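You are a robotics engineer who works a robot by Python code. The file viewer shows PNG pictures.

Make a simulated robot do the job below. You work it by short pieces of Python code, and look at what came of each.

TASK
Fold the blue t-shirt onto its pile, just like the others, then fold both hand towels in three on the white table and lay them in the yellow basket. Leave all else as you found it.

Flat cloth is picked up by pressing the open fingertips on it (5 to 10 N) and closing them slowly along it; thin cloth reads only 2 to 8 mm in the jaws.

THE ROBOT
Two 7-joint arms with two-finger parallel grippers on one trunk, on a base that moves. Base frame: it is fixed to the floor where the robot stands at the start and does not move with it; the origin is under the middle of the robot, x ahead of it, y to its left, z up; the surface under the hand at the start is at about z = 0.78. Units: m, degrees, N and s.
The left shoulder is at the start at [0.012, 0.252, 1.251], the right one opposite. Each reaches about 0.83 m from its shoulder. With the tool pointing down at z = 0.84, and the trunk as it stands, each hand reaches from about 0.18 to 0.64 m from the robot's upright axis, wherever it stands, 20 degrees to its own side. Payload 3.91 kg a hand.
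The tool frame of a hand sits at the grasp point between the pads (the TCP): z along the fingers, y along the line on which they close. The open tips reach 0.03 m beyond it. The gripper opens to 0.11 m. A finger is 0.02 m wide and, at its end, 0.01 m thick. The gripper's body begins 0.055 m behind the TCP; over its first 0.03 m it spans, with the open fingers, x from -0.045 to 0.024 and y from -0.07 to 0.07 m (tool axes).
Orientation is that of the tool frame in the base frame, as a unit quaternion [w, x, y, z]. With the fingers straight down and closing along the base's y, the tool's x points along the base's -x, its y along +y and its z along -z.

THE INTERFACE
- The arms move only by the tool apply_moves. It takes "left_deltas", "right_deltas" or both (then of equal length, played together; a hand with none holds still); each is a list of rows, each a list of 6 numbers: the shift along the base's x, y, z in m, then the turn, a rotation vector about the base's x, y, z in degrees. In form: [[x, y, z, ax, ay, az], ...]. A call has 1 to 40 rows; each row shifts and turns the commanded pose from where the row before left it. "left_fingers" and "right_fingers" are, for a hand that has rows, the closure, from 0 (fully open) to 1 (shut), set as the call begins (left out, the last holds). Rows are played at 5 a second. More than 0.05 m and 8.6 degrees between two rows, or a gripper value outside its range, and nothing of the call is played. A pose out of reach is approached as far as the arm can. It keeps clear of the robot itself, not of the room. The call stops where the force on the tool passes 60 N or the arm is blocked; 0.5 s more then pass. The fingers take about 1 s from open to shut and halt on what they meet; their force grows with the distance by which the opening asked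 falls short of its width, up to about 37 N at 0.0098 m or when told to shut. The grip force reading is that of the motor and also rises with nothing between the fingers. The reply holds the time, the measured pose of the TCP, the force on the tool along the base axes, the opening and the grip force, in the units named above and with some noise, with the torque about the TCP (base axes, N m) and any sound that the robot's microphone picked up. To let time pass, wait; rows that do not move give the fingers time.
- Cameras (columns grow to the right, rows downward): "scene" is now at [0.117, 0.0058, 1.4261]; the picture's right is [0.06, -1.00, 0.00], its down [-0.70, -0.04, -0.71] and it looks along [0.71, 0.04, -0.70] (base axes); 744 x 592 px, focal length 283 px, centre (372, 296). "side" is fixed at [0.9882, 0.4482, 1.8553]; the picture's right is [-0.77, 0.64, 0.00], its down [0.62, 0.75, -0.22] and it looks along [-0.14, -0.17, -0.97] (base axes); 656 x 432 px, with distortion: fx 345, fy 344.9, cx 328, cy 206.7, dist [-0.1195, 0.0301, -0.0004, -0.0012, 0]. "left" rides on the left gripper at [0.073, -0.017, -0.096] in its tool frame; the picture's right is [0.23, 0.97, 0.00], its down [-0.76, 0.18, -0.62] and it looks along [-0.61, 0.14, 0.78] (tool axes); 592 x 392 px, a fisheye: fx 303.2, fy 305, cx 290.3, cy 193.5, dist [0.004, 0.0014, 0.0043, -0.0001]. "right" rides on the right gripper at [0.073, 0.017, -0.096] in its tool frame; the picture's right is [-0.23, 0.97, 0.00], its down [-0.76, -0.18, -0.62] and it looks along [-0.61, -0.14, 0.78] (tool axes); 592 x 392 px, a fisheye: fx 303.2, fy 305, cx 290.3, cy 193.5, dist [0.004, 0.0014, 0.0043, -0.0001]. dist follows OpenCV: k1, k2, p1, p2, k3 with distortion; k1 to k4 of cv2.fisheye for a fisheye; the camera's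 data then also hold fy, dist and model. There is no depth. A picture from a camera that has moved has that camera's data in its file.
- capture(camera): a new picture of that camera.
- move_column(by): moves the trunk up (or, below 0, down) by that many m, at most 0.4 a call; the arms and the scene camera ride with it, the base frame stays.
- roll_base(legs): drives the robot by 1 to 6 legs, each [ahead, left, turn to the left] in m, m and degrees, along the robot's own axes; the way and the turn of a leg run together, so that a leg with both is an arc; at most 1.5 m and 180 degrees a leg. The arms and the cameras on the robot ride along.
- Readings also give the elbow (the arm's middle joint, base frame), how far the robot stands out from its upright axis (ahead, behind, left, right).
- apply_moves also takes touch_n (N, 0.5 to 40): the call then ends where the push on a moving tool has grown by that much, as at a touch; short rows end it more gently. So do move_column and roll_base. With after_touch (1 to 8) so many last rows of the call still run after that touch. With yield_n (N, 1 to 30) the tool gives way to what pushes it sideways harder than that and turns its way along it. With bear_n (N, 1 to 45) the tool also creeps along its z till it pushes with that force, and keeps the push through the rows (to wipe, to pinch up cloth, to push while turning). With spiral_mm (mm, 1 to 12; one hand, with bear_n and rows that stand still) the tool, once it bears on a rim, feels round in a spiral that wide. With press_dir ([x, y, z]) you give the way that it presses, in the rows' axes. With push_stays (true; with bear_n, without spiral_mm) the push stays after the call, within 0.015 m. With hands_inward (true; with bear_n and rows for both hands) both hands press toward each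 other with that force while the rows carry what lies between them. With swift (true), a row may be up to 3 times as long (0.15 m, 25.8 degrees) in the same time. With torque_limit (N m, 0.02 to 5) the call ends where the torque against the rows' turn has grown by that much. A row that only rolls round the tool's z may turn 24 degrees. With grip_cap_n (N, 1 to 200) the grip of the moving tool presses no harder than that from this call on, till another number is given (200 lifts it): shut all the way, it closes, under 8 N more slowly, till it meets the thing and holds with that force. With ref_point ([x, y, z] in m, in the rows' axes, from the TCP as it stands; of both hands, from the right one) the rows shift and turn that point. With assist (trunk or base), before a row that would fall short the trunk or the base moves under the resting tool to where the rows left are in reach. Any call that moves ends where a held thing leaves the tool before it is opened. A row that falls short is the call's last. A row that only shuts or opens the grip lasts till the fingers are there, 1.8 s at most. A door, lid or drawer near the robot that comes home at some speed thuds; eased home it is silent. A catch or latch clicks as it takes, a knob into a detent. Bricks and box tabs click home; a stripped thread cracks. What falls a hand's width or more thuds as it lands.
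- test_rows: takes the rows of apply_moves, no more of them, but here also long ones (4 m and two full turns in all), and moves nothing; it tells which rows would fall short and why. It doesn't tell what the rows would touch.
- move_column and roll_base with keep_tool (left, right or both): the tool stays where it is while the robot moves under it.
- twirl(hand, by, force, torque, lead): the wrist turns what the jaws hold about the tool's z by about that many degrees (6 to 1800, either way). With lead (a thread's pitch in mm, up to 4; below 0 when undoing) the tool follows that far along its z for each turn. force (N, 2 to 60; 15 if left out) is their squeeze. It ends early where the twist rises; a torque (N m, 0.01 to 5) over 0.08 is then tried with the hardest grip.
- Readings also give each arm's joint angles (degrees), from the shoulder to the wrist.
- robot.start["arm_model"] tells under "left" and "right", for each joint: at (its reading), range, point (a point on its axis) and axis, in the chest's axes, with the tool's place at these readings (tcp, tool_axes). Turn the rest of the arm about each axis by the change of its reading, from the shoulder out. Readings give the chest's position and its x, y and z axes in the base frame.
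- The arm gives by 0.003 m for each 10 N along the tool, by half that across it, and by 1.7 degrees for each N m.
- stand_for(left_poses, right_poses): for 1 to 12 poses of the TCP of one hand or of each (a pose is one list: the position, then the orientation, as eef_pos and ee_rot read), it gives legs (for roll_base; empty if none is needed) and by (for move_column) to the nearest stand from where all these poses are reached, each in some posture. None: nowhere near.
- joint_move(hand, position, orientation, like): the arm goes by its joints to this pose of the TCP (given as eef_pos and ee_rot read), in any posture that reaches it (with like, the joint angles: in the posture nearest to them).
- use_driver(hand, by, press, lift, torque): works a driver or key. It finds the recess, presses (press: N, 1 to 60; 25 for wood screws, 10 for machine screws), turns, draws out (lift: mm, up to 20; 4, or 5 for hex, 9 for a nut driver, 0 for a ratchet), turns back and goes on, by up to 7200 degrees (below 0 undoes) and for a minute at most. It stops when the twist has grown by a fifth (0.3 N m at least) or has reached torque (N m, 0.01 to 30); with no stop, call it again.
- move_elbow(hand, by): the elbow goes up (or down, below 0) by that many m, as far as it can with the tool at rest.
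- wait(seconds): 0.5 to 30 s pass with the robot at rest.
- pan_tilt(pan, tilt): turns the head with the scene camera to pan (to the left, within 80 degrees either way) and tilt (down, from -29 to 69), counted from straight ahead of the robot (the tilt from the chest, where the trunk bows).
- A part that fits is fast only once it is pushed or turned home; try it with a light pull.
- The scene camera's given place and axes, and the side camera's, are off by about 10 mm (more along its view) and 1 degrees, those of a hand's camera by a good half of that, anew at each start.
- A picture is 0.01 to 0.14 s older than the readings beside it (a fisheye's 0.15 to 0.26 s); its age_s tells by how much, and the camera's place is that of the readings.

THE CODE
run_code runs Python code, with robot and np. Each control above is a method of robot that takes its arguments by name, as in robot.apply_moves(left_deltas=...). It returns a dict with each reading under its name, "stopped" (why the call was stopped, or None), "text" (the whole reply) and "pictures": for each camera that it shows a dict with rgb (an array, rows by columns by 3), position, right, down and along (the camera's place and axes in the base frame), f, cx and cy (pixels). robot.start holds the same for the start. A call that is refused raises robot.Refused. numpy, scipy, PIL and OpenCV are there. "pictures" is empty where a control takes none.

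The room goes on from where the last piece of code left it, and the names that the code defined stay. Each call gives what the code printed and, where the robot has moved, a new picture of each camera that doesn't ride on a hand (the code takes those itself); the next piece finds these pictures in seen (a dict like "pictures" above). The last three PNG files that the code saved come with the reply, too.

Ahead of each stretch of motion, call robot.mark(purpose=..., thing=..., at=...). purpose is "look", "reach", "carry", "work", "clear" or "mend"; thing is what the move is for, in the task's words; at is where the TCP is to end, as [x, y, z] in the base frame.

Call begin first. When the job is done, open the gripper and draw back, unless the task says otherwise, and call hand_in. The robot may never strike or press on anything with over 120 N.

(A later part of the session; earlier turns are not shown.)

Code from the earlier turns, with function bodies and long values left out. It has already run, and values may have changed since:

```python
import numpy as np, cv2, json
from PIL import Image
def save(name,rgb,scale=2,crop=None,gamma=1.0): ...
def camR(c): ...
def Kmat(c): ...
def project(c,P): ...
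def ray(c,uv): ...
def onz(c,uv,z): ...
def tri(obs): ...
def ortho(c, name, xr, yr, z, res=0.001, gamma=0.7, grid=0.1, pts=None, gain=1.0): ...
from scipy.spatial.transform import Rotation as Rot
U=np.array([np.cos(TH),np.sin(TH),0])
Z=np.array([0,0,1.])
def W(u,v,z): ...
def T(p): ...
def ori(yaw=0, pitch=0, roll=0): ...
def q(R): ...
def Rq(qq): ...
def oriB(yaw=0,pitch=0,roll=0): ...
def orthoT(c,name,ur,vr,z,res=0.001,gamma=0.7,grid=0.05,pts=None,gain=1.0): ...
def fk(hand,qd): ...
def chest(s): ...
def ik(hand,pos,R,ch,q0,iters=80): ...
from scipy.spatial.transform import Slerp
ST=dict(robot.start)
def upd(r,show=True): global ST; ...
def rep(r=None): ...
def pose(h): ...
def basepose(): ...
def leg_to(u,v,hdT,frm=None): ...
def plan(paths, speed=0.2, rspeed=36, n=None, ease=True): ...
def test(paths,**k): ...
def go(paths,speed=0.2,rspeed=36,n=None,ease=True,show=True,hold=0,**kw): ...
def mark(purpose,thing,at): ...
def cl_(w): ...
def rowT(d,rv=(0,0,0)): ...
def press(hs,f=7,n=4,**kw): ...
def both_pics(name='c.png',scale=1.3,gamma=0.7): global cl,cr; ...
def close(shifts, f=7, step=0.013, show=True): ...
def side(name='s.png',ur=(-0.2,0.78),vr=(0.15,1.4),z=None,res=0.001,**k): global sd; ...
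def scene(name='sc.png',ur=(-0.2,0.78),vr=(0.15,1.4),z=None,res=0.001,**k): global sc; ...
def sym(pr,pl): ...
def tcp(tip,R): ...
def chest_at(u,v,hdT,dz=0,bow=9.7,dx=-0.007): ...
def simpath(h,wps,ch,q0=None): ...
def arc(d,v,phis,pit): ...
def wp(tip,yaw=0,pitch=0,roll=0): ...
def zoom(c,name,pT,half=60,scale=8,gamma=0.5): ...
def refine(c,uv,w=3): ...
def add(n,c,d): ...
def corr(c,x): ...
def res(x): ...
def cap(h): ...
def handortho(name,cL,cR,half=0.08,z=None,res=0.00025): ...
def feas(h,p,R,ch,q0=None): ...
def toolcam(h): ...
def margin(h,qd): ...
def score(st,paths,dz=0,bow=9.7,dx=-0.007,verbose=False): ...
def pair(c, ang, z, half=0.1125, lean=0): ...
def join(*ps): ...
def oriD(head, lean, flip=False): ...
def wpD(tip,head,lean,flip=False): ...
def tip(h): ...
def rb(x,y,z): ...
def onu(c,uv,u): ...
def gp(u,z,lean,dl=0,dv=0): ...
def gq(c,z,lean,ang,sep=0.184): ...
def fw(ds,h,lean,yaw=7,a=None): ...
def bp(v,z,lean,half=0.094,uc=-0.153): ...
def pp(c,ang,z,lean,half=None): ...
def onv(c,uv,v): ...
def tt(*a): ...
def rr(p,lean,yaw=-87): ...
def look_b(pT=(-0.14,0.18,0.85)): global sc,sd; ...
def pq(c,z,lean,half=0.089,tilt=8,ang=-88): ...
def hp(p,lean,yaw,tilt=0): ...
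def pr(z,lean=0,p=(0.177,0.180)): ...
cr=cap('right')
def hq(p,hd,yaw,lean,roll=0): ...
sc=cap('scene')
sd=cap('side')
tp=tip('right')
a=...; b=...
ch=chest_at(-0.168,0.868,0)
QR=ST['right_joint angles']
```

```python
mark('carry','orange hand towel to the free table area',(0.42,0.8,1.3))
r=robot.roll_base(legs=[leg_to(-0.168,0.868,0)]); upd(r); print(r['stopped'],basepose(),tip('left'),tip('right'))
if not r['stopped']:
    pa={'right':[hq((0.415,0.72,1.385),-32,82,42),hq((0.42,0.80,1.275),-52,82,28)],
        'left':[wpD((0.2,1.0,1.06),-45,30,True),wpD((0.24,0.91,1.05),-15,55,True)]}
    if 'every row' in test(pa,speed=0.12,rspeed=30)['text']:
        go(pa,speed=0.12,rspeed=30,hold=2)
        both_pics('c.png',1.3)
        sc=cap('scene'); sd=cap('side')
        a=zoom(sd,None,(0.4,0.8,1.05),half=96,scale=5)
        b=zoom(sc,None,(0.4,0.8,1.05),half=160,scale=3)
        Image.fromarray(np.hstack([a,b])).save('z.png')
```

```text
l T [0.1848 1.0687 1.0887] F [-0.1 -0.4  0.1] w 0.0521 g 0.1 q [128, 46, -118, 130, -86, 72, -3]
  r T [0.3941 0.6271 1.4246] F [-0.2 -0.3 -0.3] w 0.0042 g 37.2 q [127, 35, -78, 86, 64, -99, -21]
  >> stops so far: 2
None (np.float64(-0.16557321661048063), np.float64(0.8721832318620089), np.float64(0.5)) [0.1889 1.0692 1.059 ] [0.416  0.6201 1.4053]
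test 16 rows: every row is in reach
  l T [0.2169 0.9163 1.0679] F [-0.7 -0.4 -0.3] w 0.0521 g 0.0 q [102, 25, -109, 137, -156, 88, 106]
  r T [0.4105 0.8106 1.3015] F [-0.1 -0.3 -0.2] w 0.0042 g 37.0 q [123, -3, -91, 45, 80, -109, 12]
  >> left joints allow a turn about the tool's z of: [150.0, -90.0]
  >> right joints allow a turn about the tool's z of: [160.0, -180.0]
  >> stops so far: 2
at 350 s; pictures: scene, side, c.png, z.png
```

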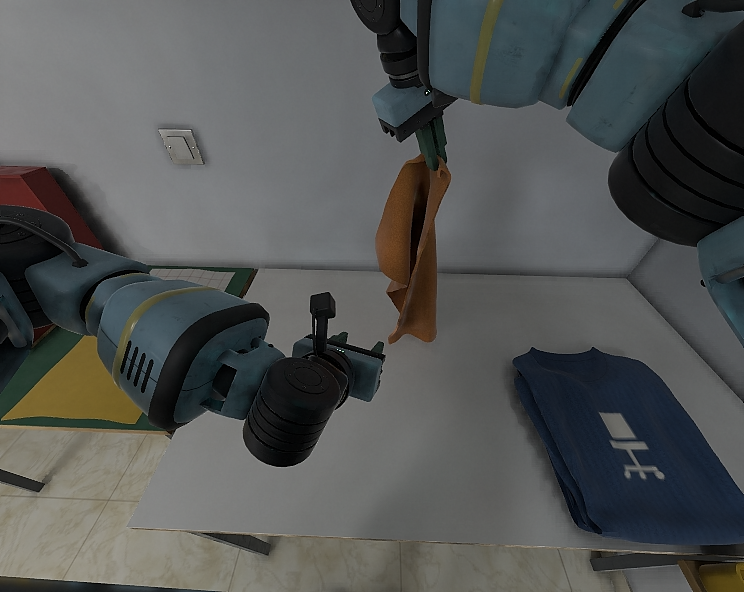

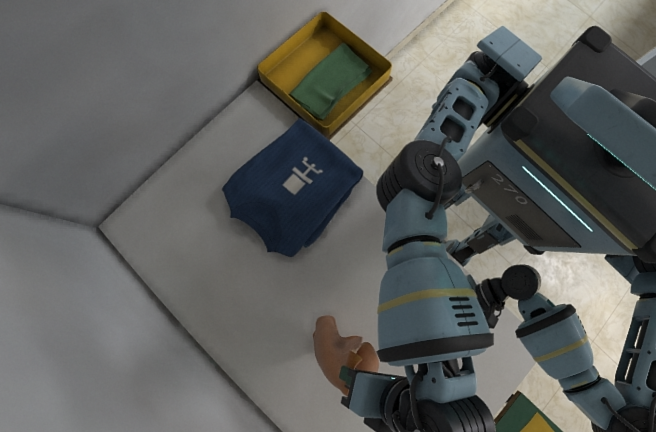

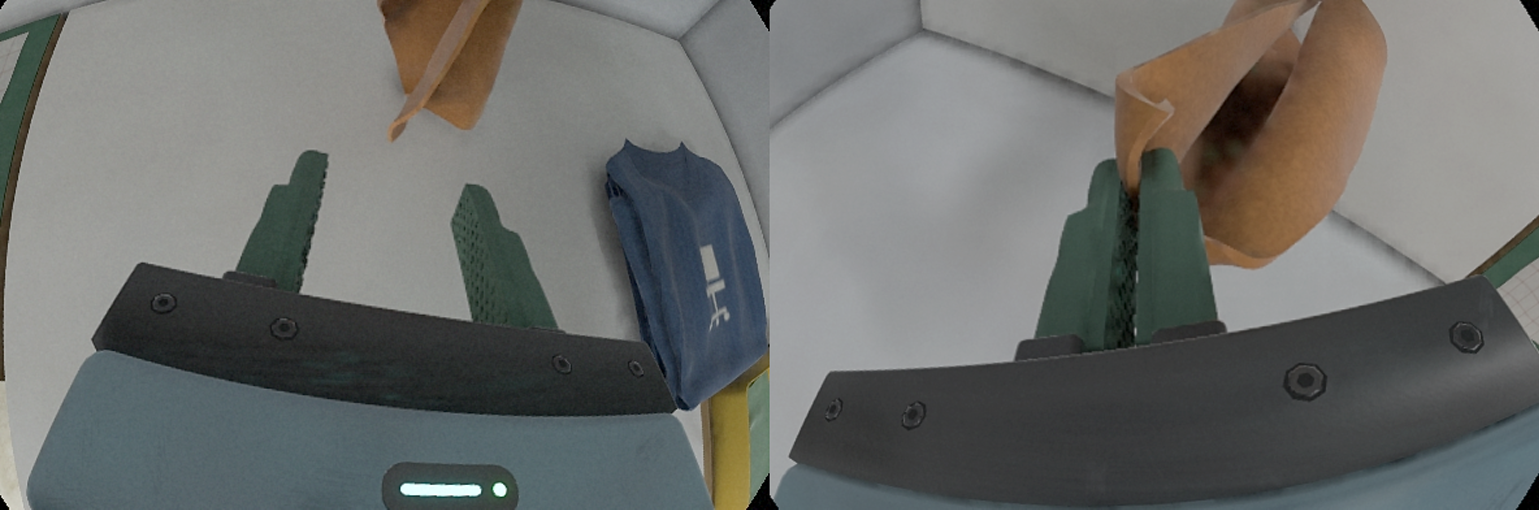

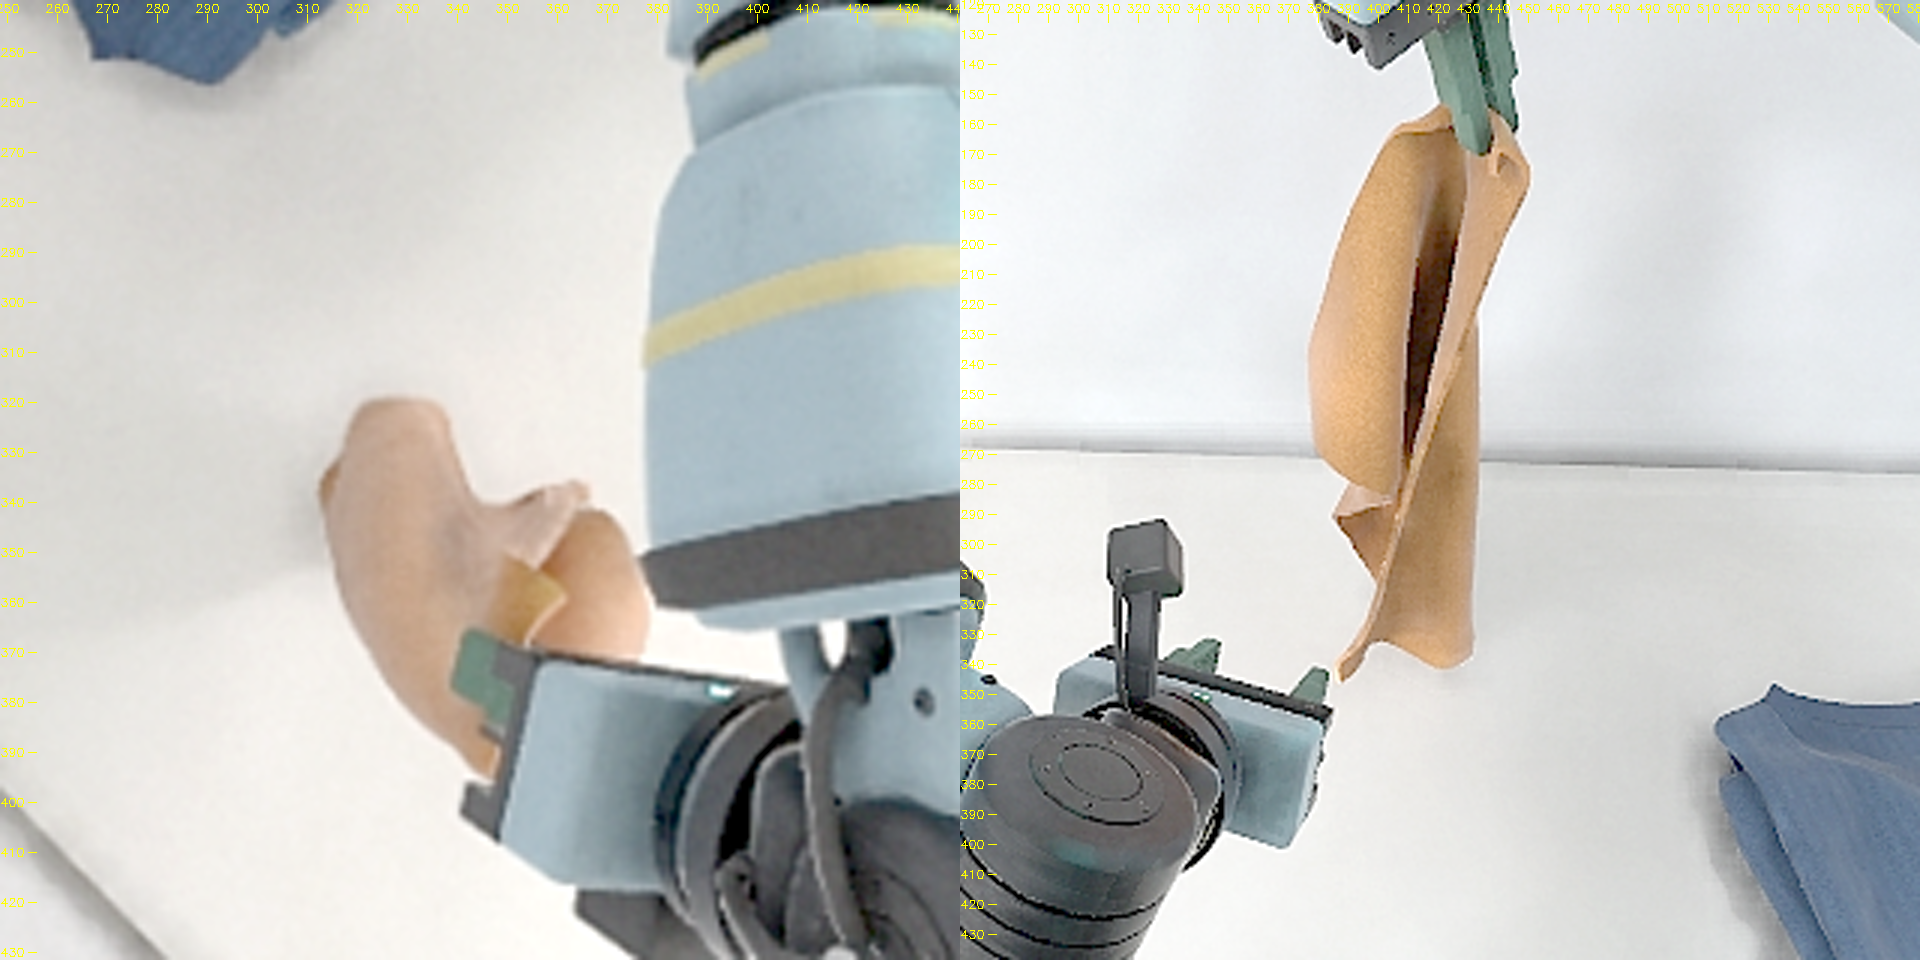

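```python
both_pics('c.png',1.3)
sc=cap('scene'); sd=cap('side')
a=zoom(sd,None,(0.38,0.82,1.05),half=48,scale=10)
b=zoom(sc,None,(0.38,0.82,1.05),half=80,scale=6)
Image.fromarray(np.hstack([a,b])).save('z.png')
save('cr.png',cr['rgb'][:230,250:500],4,gamma=0.8)
print(tip('right'),tip('left'))
```

```text
[0.4191 0.7995 1.275 ] [0.2407 0.9099 1.0507]
at 354 s; pictures: c.png, z.png, cr.png
```

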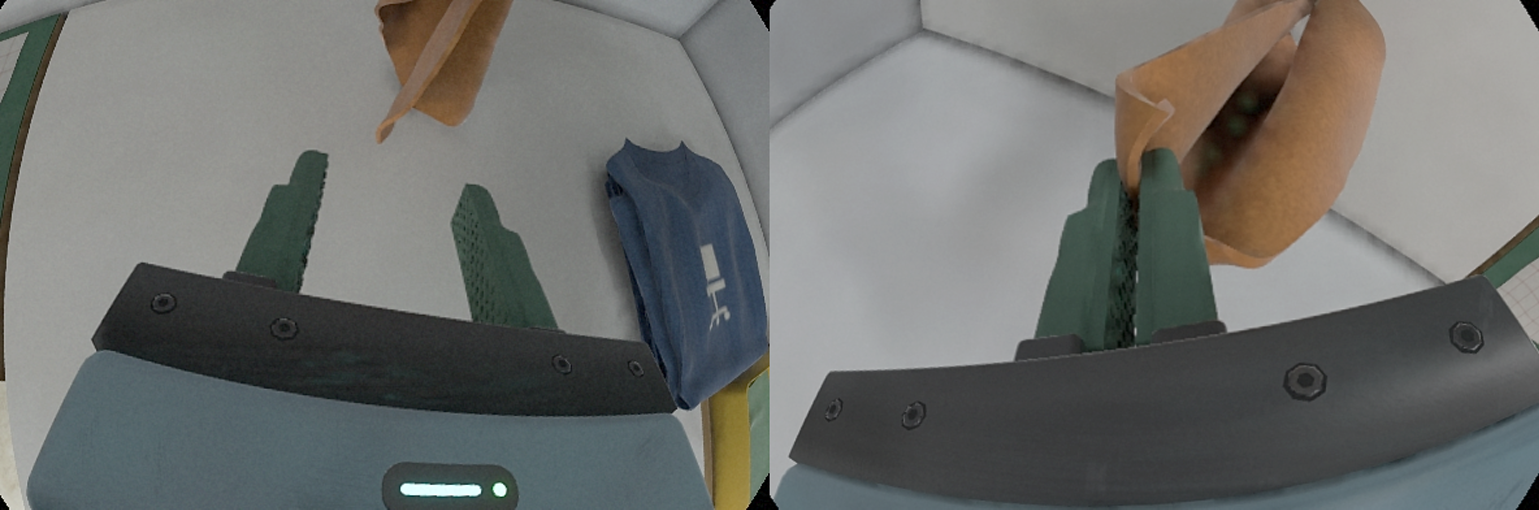

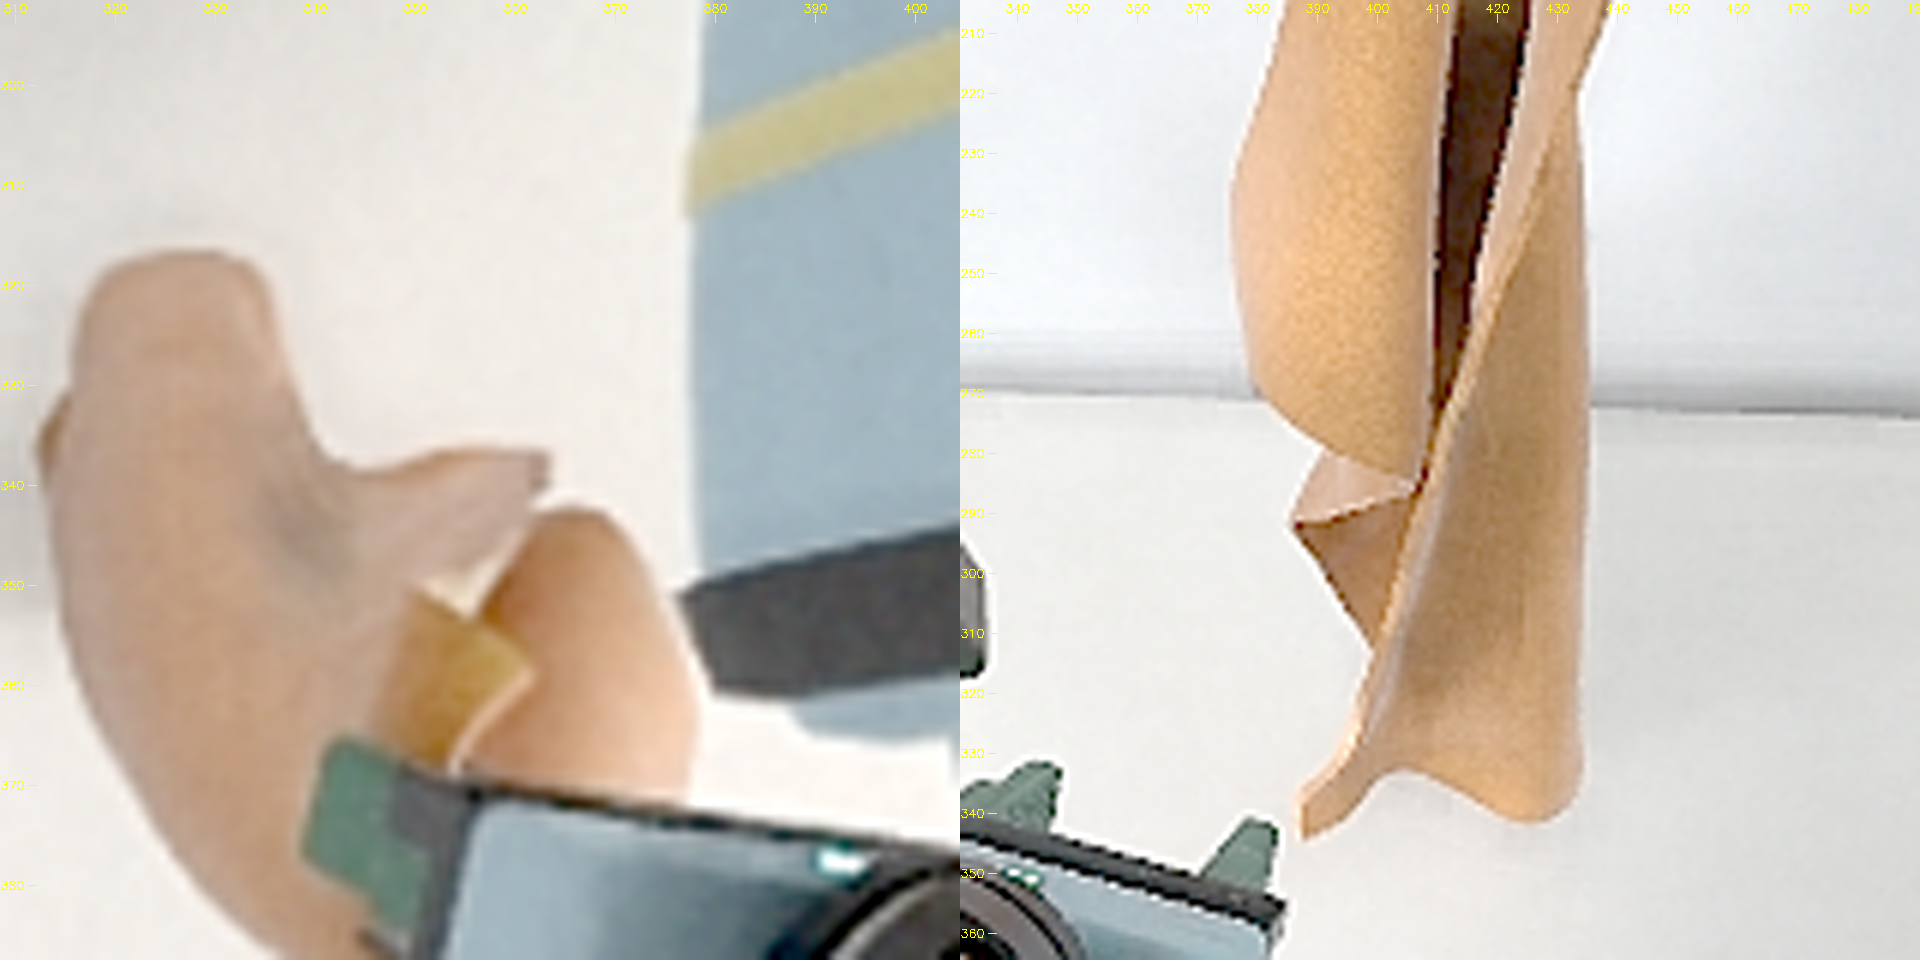

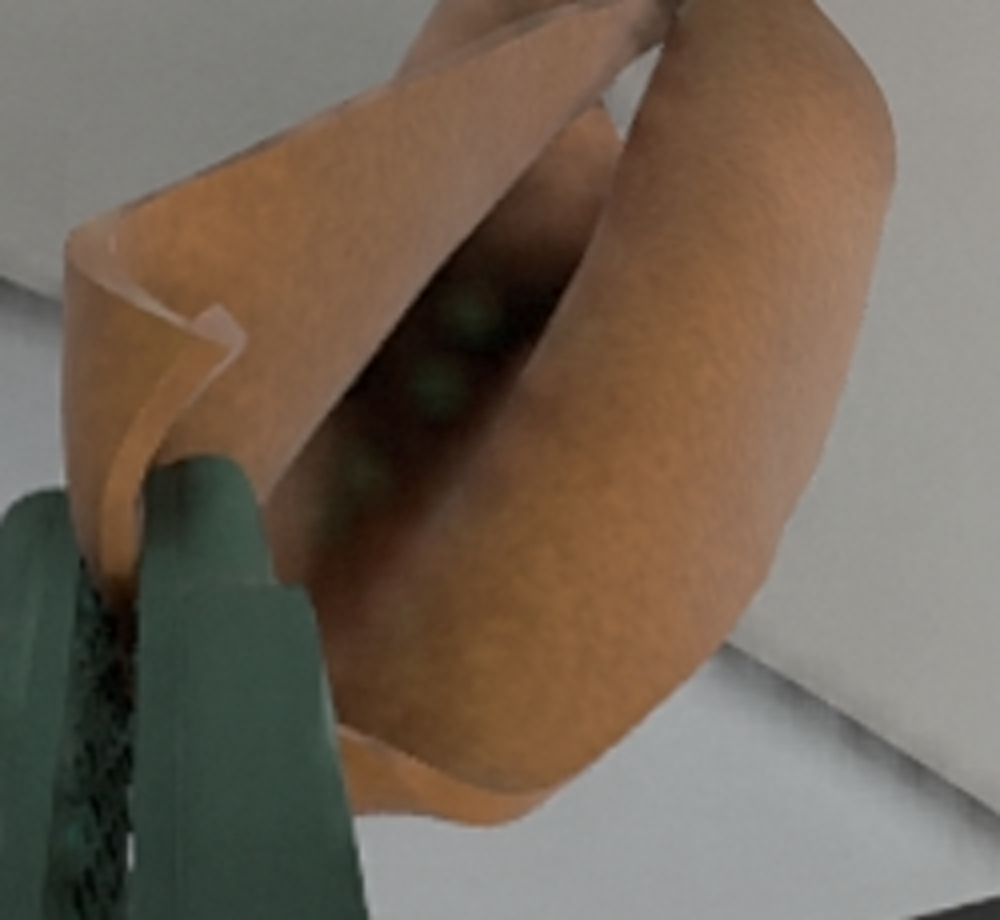

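```python
tp=tip('right')
for nm,obs in(('fold',[(sd,(366,342)),(sc,(407,284))]),('Q',[(sc,(379,270)),(cr,(472,32))]),('Qb',[(sc,(376,235)),(cr,(460,110))])):
    r=tri(obs); p=T(r[0]); print(nm,p.round(3),np.round(r[1],3),np.linalg.norm(p-tp).round(3))
# epipolar line of the scene's corner in the right camera
im=cv2.resize(cr['rgb'],None,fx=2.5,fy=2.5,interpolation=cv2.INTER_CUBIC)
im=(255*(im/255.)**0.7).astype(np.uint8)
for uv,col in(((379,270),(255,0,0)),((376,235),(0,255,0)),((407,284),(0,0,255)),((405,165),(255,255,0))):
    for u in np.arange(0.30,0.52,0.02):
        d=ray(sc,uv)[0]; o=np.array(sc['position']); p=o+d*(u-T(o)[0])/(d@U)
        q=project(cr,p)[0]*2.5
        if np.all(np.abs(q)<3000):
            cv2.circle(im,(int(q[0]),int(q[1])),3,col,-1); cv2.putText(im,'%.2f'%u,(int(q[0])+4,int(q[1])),0,0.4,col,1)
Image.fromarray(im[:700,600:]).save('e.png')
zoom(sc,'z.png',(0.40,0.83,1.15),half=75,scale=7,gamma=1.0);
```

```text
fold [0.369 0.833 1.064] [0.001 0.001] 0.22
Q [0.386 0.882 1.079] [0.006 0.006] 0.215
Qb [0.439 0.895 1.127] [0.001 0.001] 0.177
at 354 s; pictures: e.png, z.png
```

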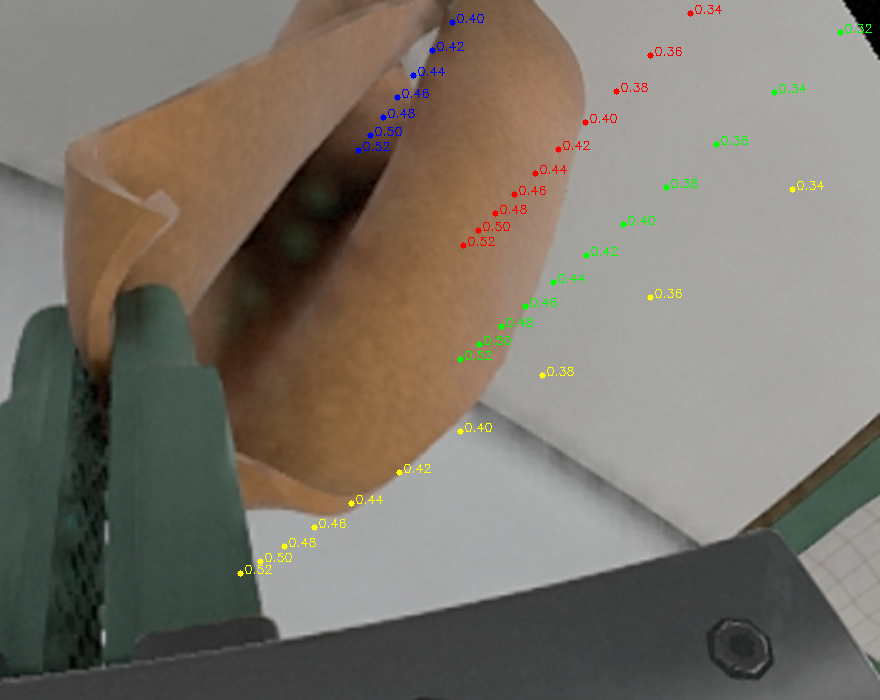

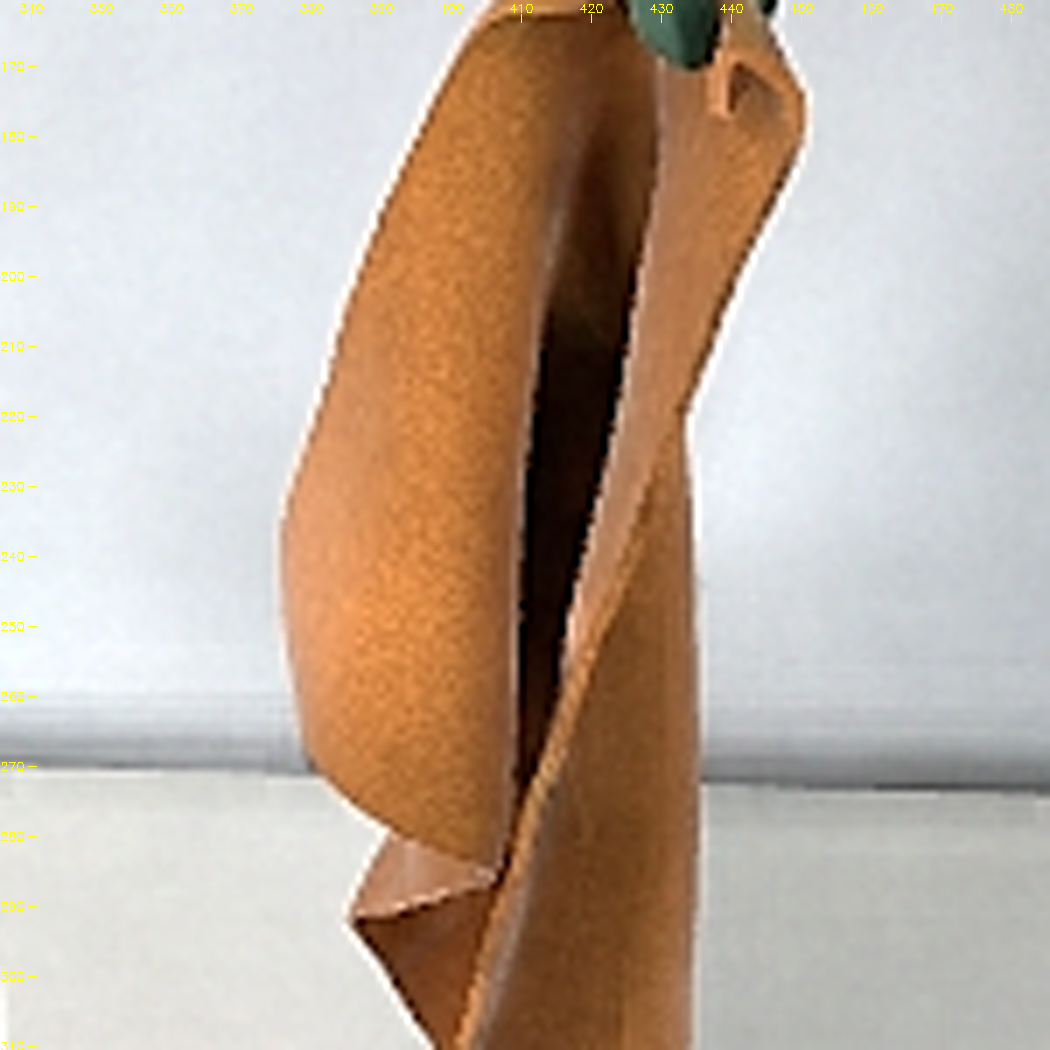

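```python
mark('reach','second corner of the orange hand towel',(0.32,0.81,1.11))
pa={'right':[hq((0.415,0.785,1.295),-5,82,32),hq((0.41,0.765,1.275),42,82,34)],
    'left':[wpD((0.255,0.93,1.09),-42,62,True),wpD((0.275,0.91,1.125),-66,70,True)]}
r=test(pa,speed=0.12,rspeed=28)
if 'every row' in r['text']:
    go(pa,speed=0.12,rspeed=28,hold=3,left_fingers=cl_(0.045))
    both_pics('c.png',1.3)
    sc=cap('scene'); sd=cap('side')
    a=zoom(sd,None,(0.36,0.78,1.08),half=60,scale=8)
    b=zoom(sc,None,(0.36,0.78,1.08),half=120,scale=4,gamma=0.8)
    Image.fromarray(np.hstack([a,b])).save('z.png')
```

```text
test 18 rows: every row is in reach
  l T [0.2634 0.9355 1.1348] F [-1.4  0.5 -1. ] w 0.0448 g 0.0 q [110, 51, -113, 124, -143, 6, 52]
  r T [0.3979 0.7538 1.2994] F [-0.3  0.  -0.6] w 0.0042 g 37.4 q [113, 32, -75, 82, 93, -80, -70]
  >> left joints allow a turn about the tool's z of: [240.0, -170.0]
  >> right joints allow a turn about the tool's z of: [240.0, -100.0]
  >> stops so far: 2
at 361 s; pictures: scene, side, c.png, z.png
```

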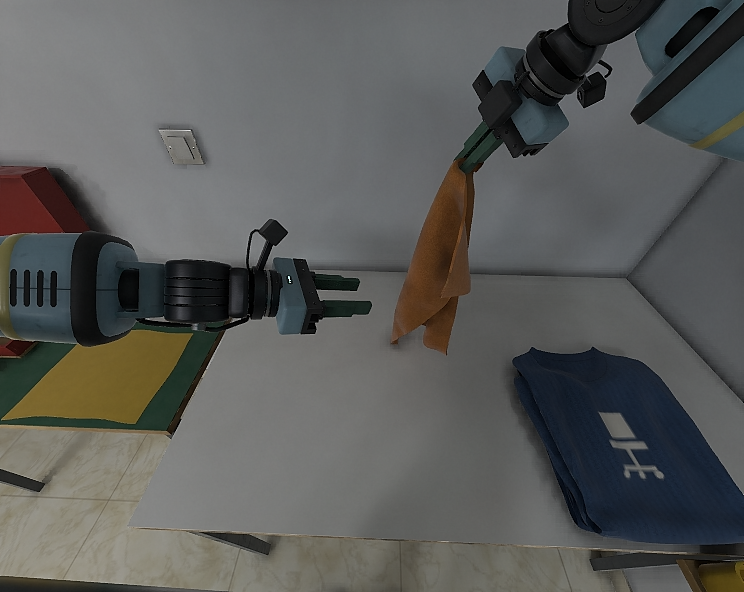

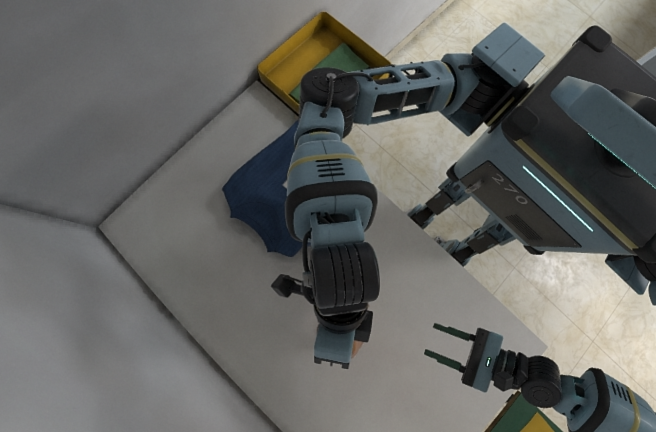

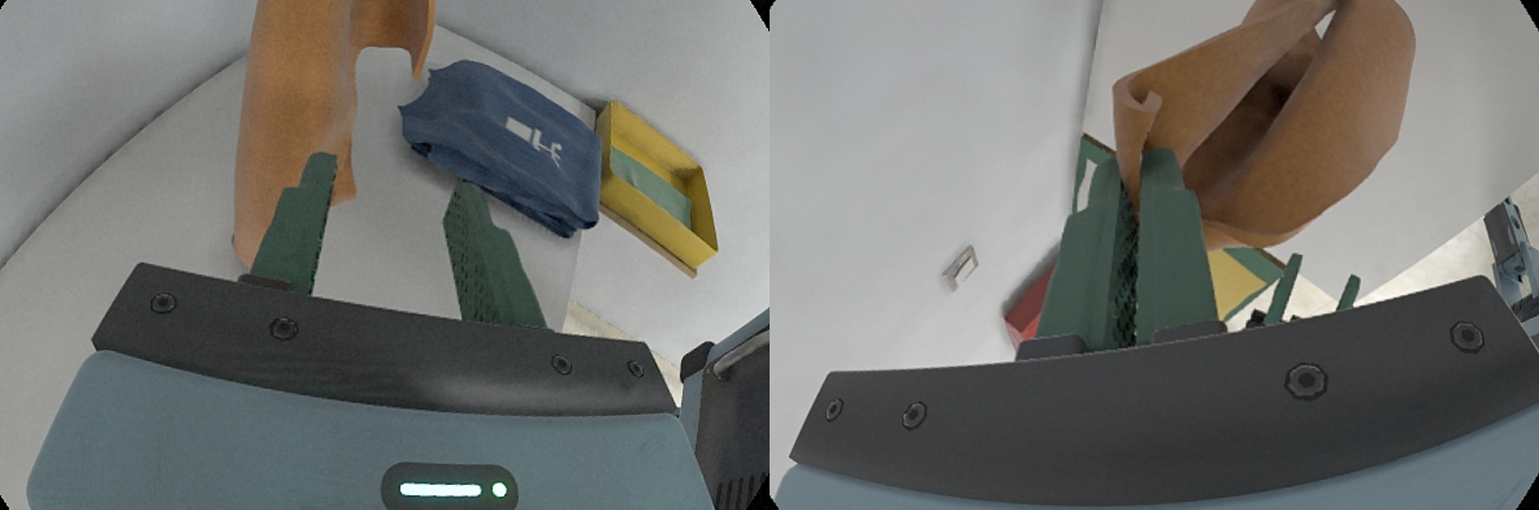

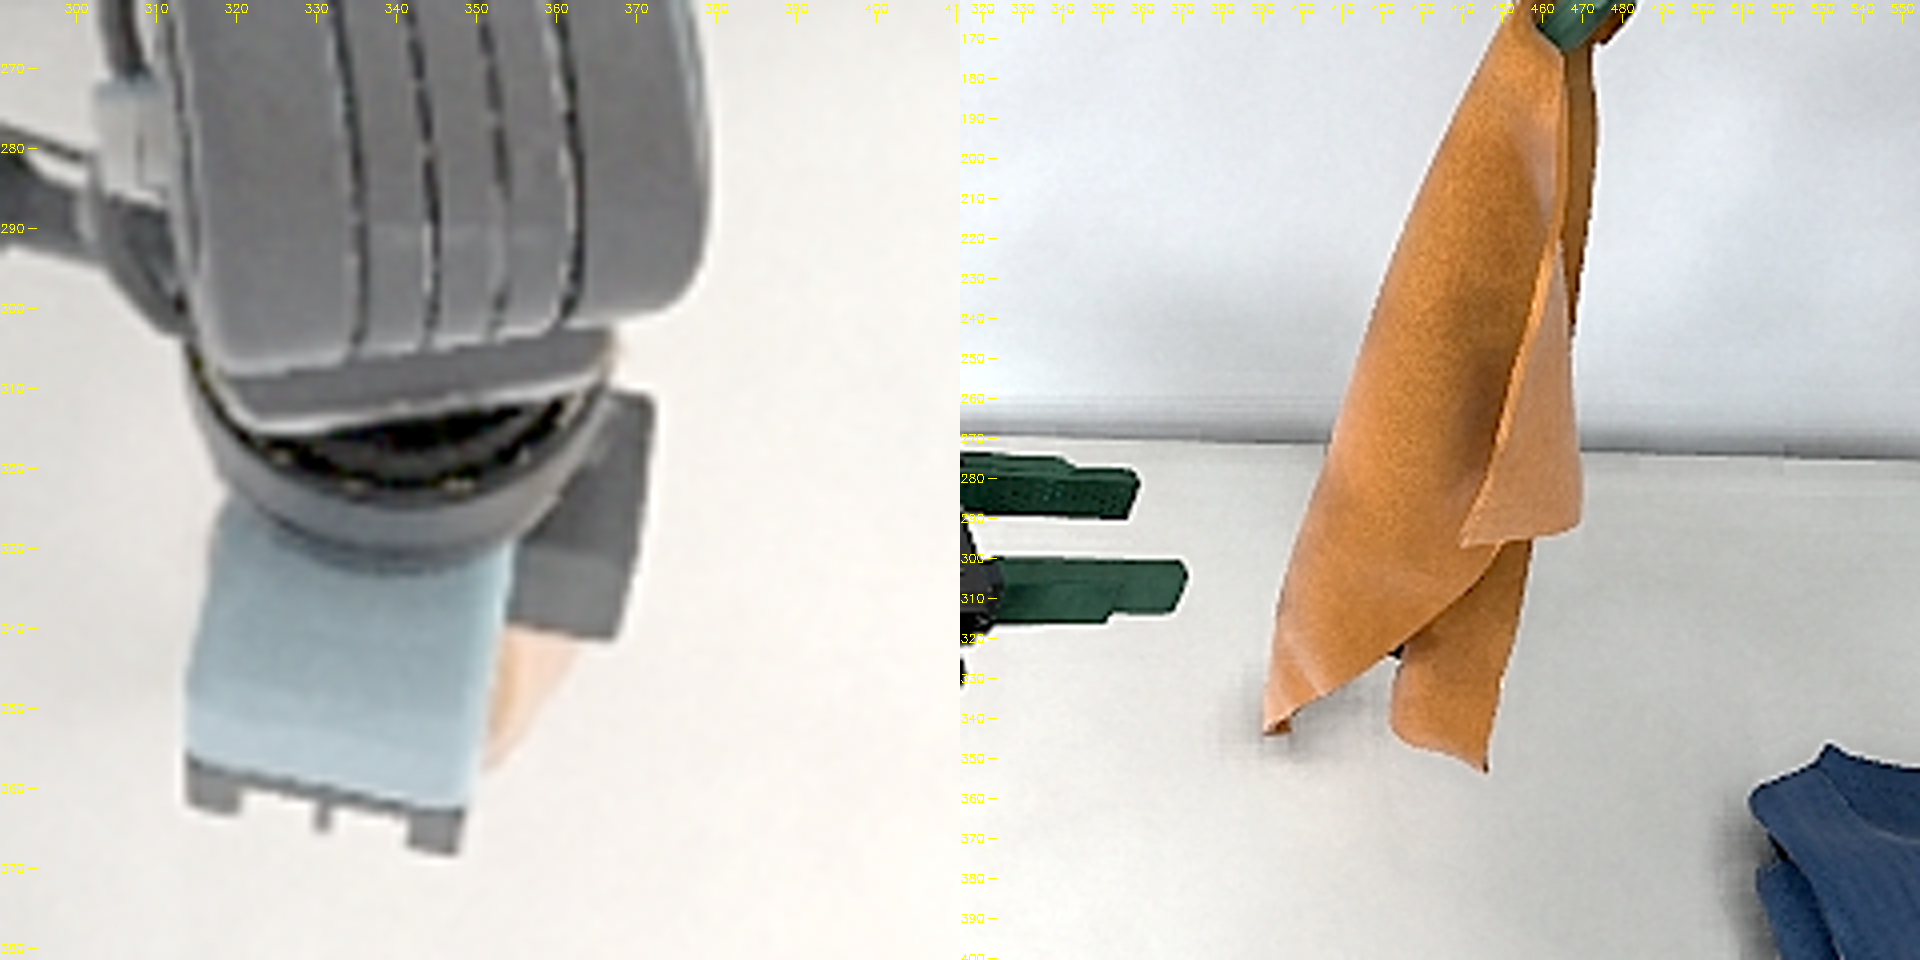

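```python
cl=cap('left');cr=cap('right');sc=cap('scene')
a=cv2.resize(cl['rgb'][:120,240:360],None,fx=6,fy=6,interpolation=cv2.INTER_CUBIC)
a=(255*(a/255.)**0.7).astype(np.uint8)
b=zoom(sc,None,(0.33,0.77,1.11),half=60,scale=6,gamma=0.8)
Image.fromarray(np.hstack([a,b])).save('z.png')
tp=tip('right')
for nm,obs in(('Q',[(sc,(440,297)),(cl,(321,60)),(cr,(482,108))]),('Q2',[(sc,(440,297)),(cl,(321,60))]),('Aup',[(sc,(448,277)),(cl,(331,5))]),('fold',[(sc,(469,292)),(cl,(300,36))])):
    r=tri(obs); p=T(r[0]); print(nm,p.round(3),np.round(r[1],3),np.linalg.norm(p-tp).round(3))
print(tp,tip('left'))
```

```text
Q [0.308 0.783 1.095] [0.006 0.005 0.004] 0.207
Q2 [0.313 0.777 1.088] [0.003 0.003] 0.21
Aup [0.319 0.771 1.135] [0.008 0.008] 0.167
fold [0.361 0.71  1.062] [0.005 0.005] 0.225
[0.4103 0.7651 1.2745] [0.275  0.9098 1.1245]
at 361 s; pictures: z.png
```

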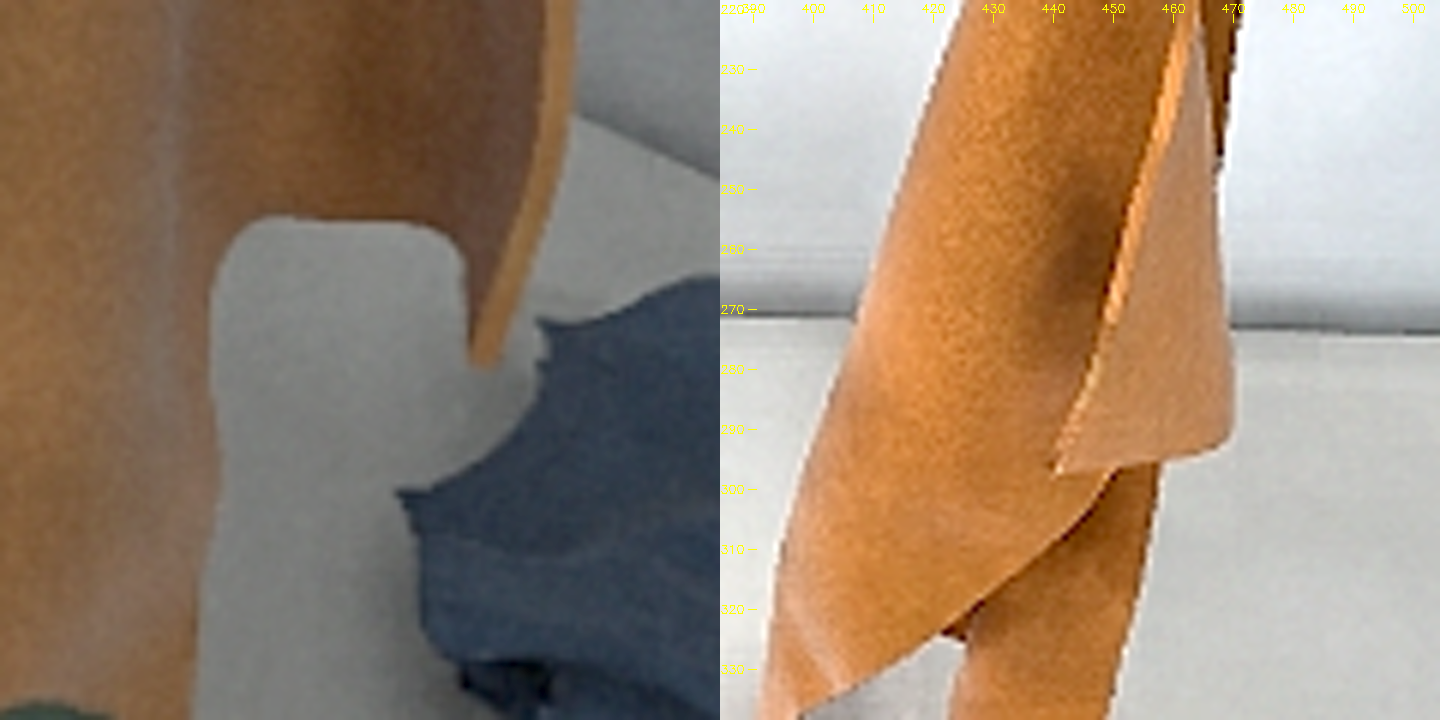

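```python
best=None
for hd,ln in((-72,73),(-72,69),(-75,68),(-78,66),(-72,62)):
    pa={'left':[wpD((0.304,0.812,1.126),hd,ln,True),wpD((0.3245,0.748,1.111),hd,ln,True)]}
    r=test(pa,speed=0.1)
    simpath('left',pa['left'],chest_at(*basepose()))
    if 'every row' in r['text']: best=pa; break
print(hd,ln)
if best:
    go(best,speed=0.1,hold=1)
    both_pics('c.png',1.3)
    sc=cap('scene'); zoom(sc,'z.png',(0.33,0.77,1.11),half=60,scale=7,gamma=0.8); print(tip('left'))
```

```text
test 10 rows: every row is in reach
   l [0.295 0.839 1.135] [  78.   35.  -74.  111. -105.   26.   -1.] err 0.000 0.0 [0.12 1.29 1.15]
   l [0.316 0.775 1.12 ] [  74.   22.  -71.  100. -111.   29.   -2.] err 0.000 0.0 [0.14 1.23 1.12]
-72 73
  l T [0.3154 0.7744 1.1204] F [-1.2  0.6 -1. ] w 0.0448 g 0.2 q [100, 23, -104, 99, -138, 5, 48]
  r T [0.3979 0.7539 1.2998] F [-0.2  0.  -0.2] w 0.0042 g 37.6 q [113, 32, -75, 82, 93, -80, -70]
  >> left joints allow a turn about the tool's z of: [240.0, -200.0]
  >> stops so far: 2
[0.3242 0.7471 1.1116]
at 363 s; pictures: scene, side, c.png, z.png
```

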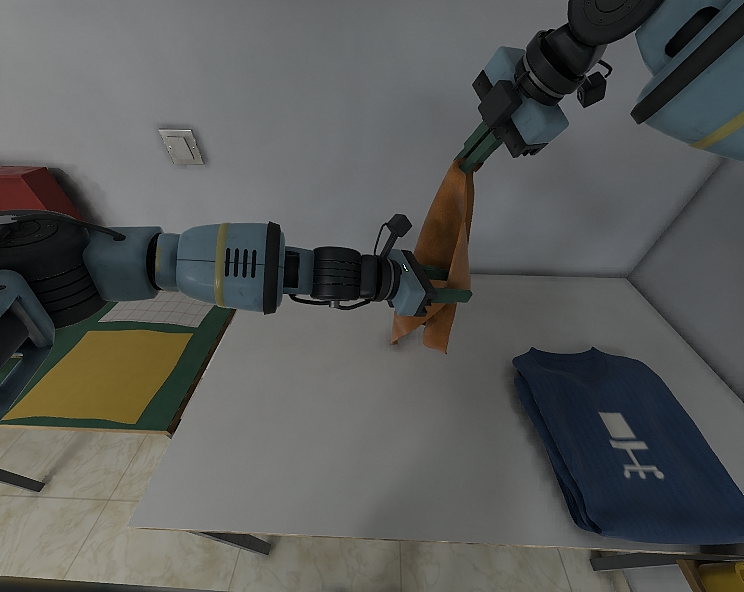

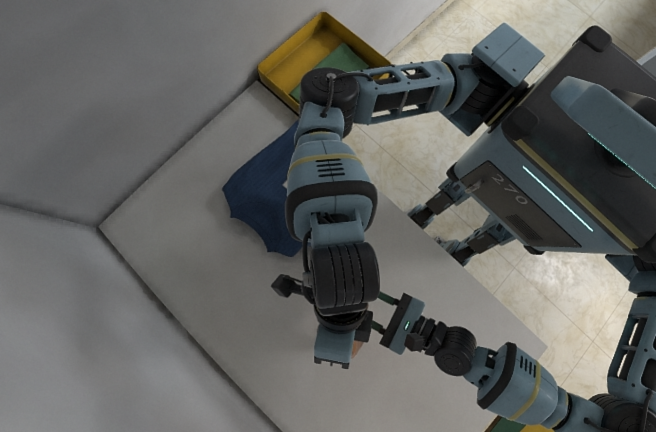

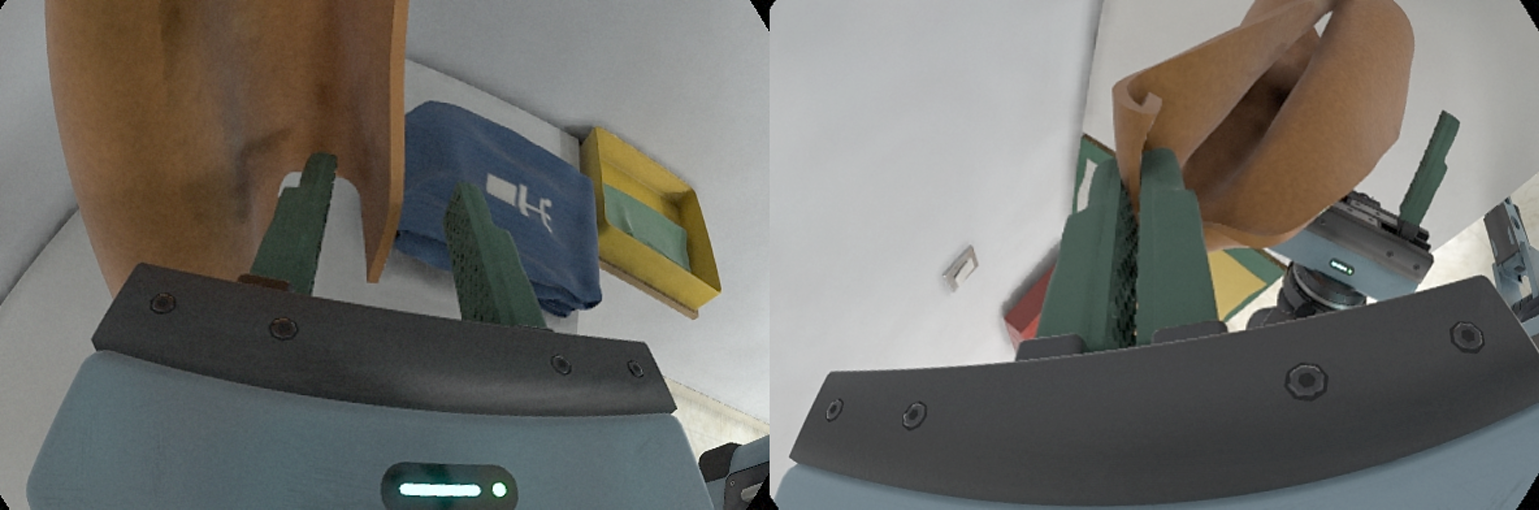

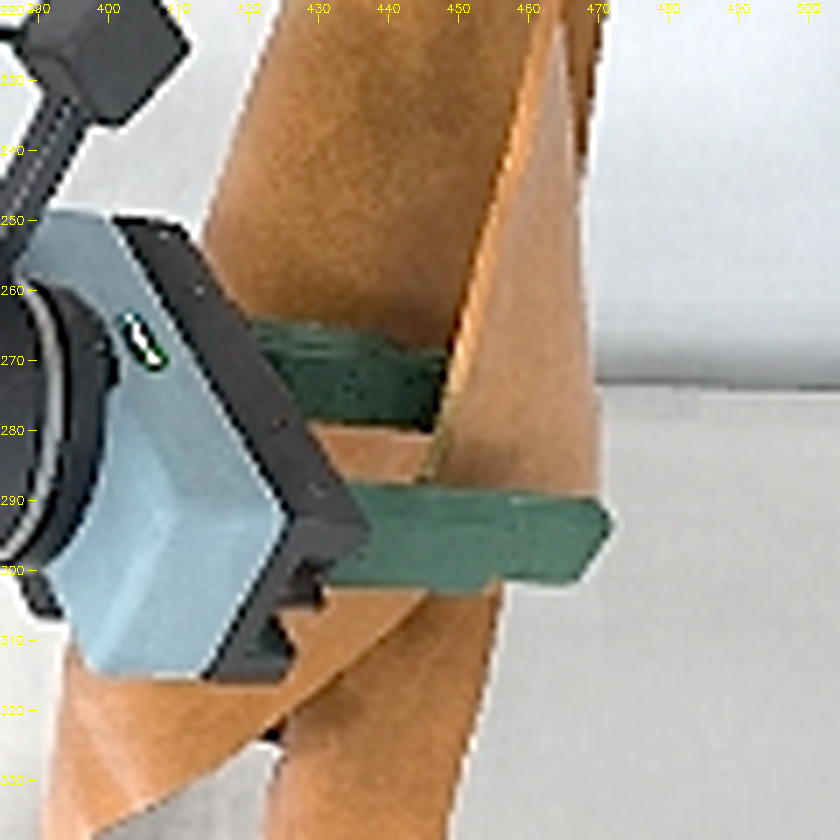

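```python
r=robot.apply_moves(left_deltas=[[0]*6]*2,left_fingers=1.0); upd(r)
VC=0.875
def oq(u,z,lean,sep=0.205,vc=None,ang=0):
    vc=VC if vc is None else vc
    a=np.radians(ang); n=np.array([-np.sin(a),np.cos(a)]); R=Rot.from_rotvec(Z*a)*ori(90,lean)
    return {h:(tcp((*(np.array([u,vc])+s*sep/2*n),z),R),R) for h,s in(('left',1),('right',-1))}
end=oq(0.50,1.275,38)
_,RL=pose('left'); _,RR=pose('right')
RLm=Slerp([0,1],Rot.concatenate([RL,end['left'][1]]))(0.5); RRm=Slerp([0,1],Rot.concatenate([RR,end['right'][1]]))(0.5)
pa={'left':[(tcp((0.385,0.885,1.175),RLm),RLm),end['left']],'right':[(tcp((0.45,0.77,1.285),RRm),RRm),end['right']]}
mark('work','orange hand towel: spread it',(0.48,VC,1.3))
if ST['left_width']>0.001 and 'every row' in test(pa,speed=0.12,rspeed=30)['text']:
    go(pa,speed=0.12,rspeed=30,hold=3)
    both_pics('c.png',1.3)
    sc=cap('scene'); zoom(sc,'z.png',(0.5,0.87,1.08),half=140,scale=3.5,gamma=0.8); print(tip('left'),tip('right'))
```

```text
l T [0.3154 0.775  1.1203] F [-1.2  0.5 -0.9] w 0.0030 g 36.8 q [100, 23, -104, 99, -138, 5, 48]
  r T [0.3979 0.7538 1.2996] F [-0.1 -0.1 -0.5] w 0.0042 g 37.3 q [113, 32, -75, 82, 93, -80, -70]
  >> left joints allow a turn about the tool's z of: [240.0, -200.0]
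  >> stops so far: 2
test 15 rows: every row is in reach
  l T [0.4817 0.9781 1.2988] F [-0.3 -0.8 -0.8] w 0.0030 g 36.8 q [124, 15, -97, 63, -97, 74, -41]
  r T [0.4815 0.7723 1.2987] F [-0.3  0.2 -0.1] w 0.0042 g 36.9 q [118, 16, -86, 64, 74, -81, -40]
  >> left joints allow a turn about the tool's z of: [130.0, -210.0]
  >> right joints allow a turn about the tool's z of: [220.0, -130.0]
  >> stops so far: 2
[0.5    0.9779 1.2751] [0.5    0.7723 1.2751]
at 372 s; pictures: scene, side, c.png, z.png
```

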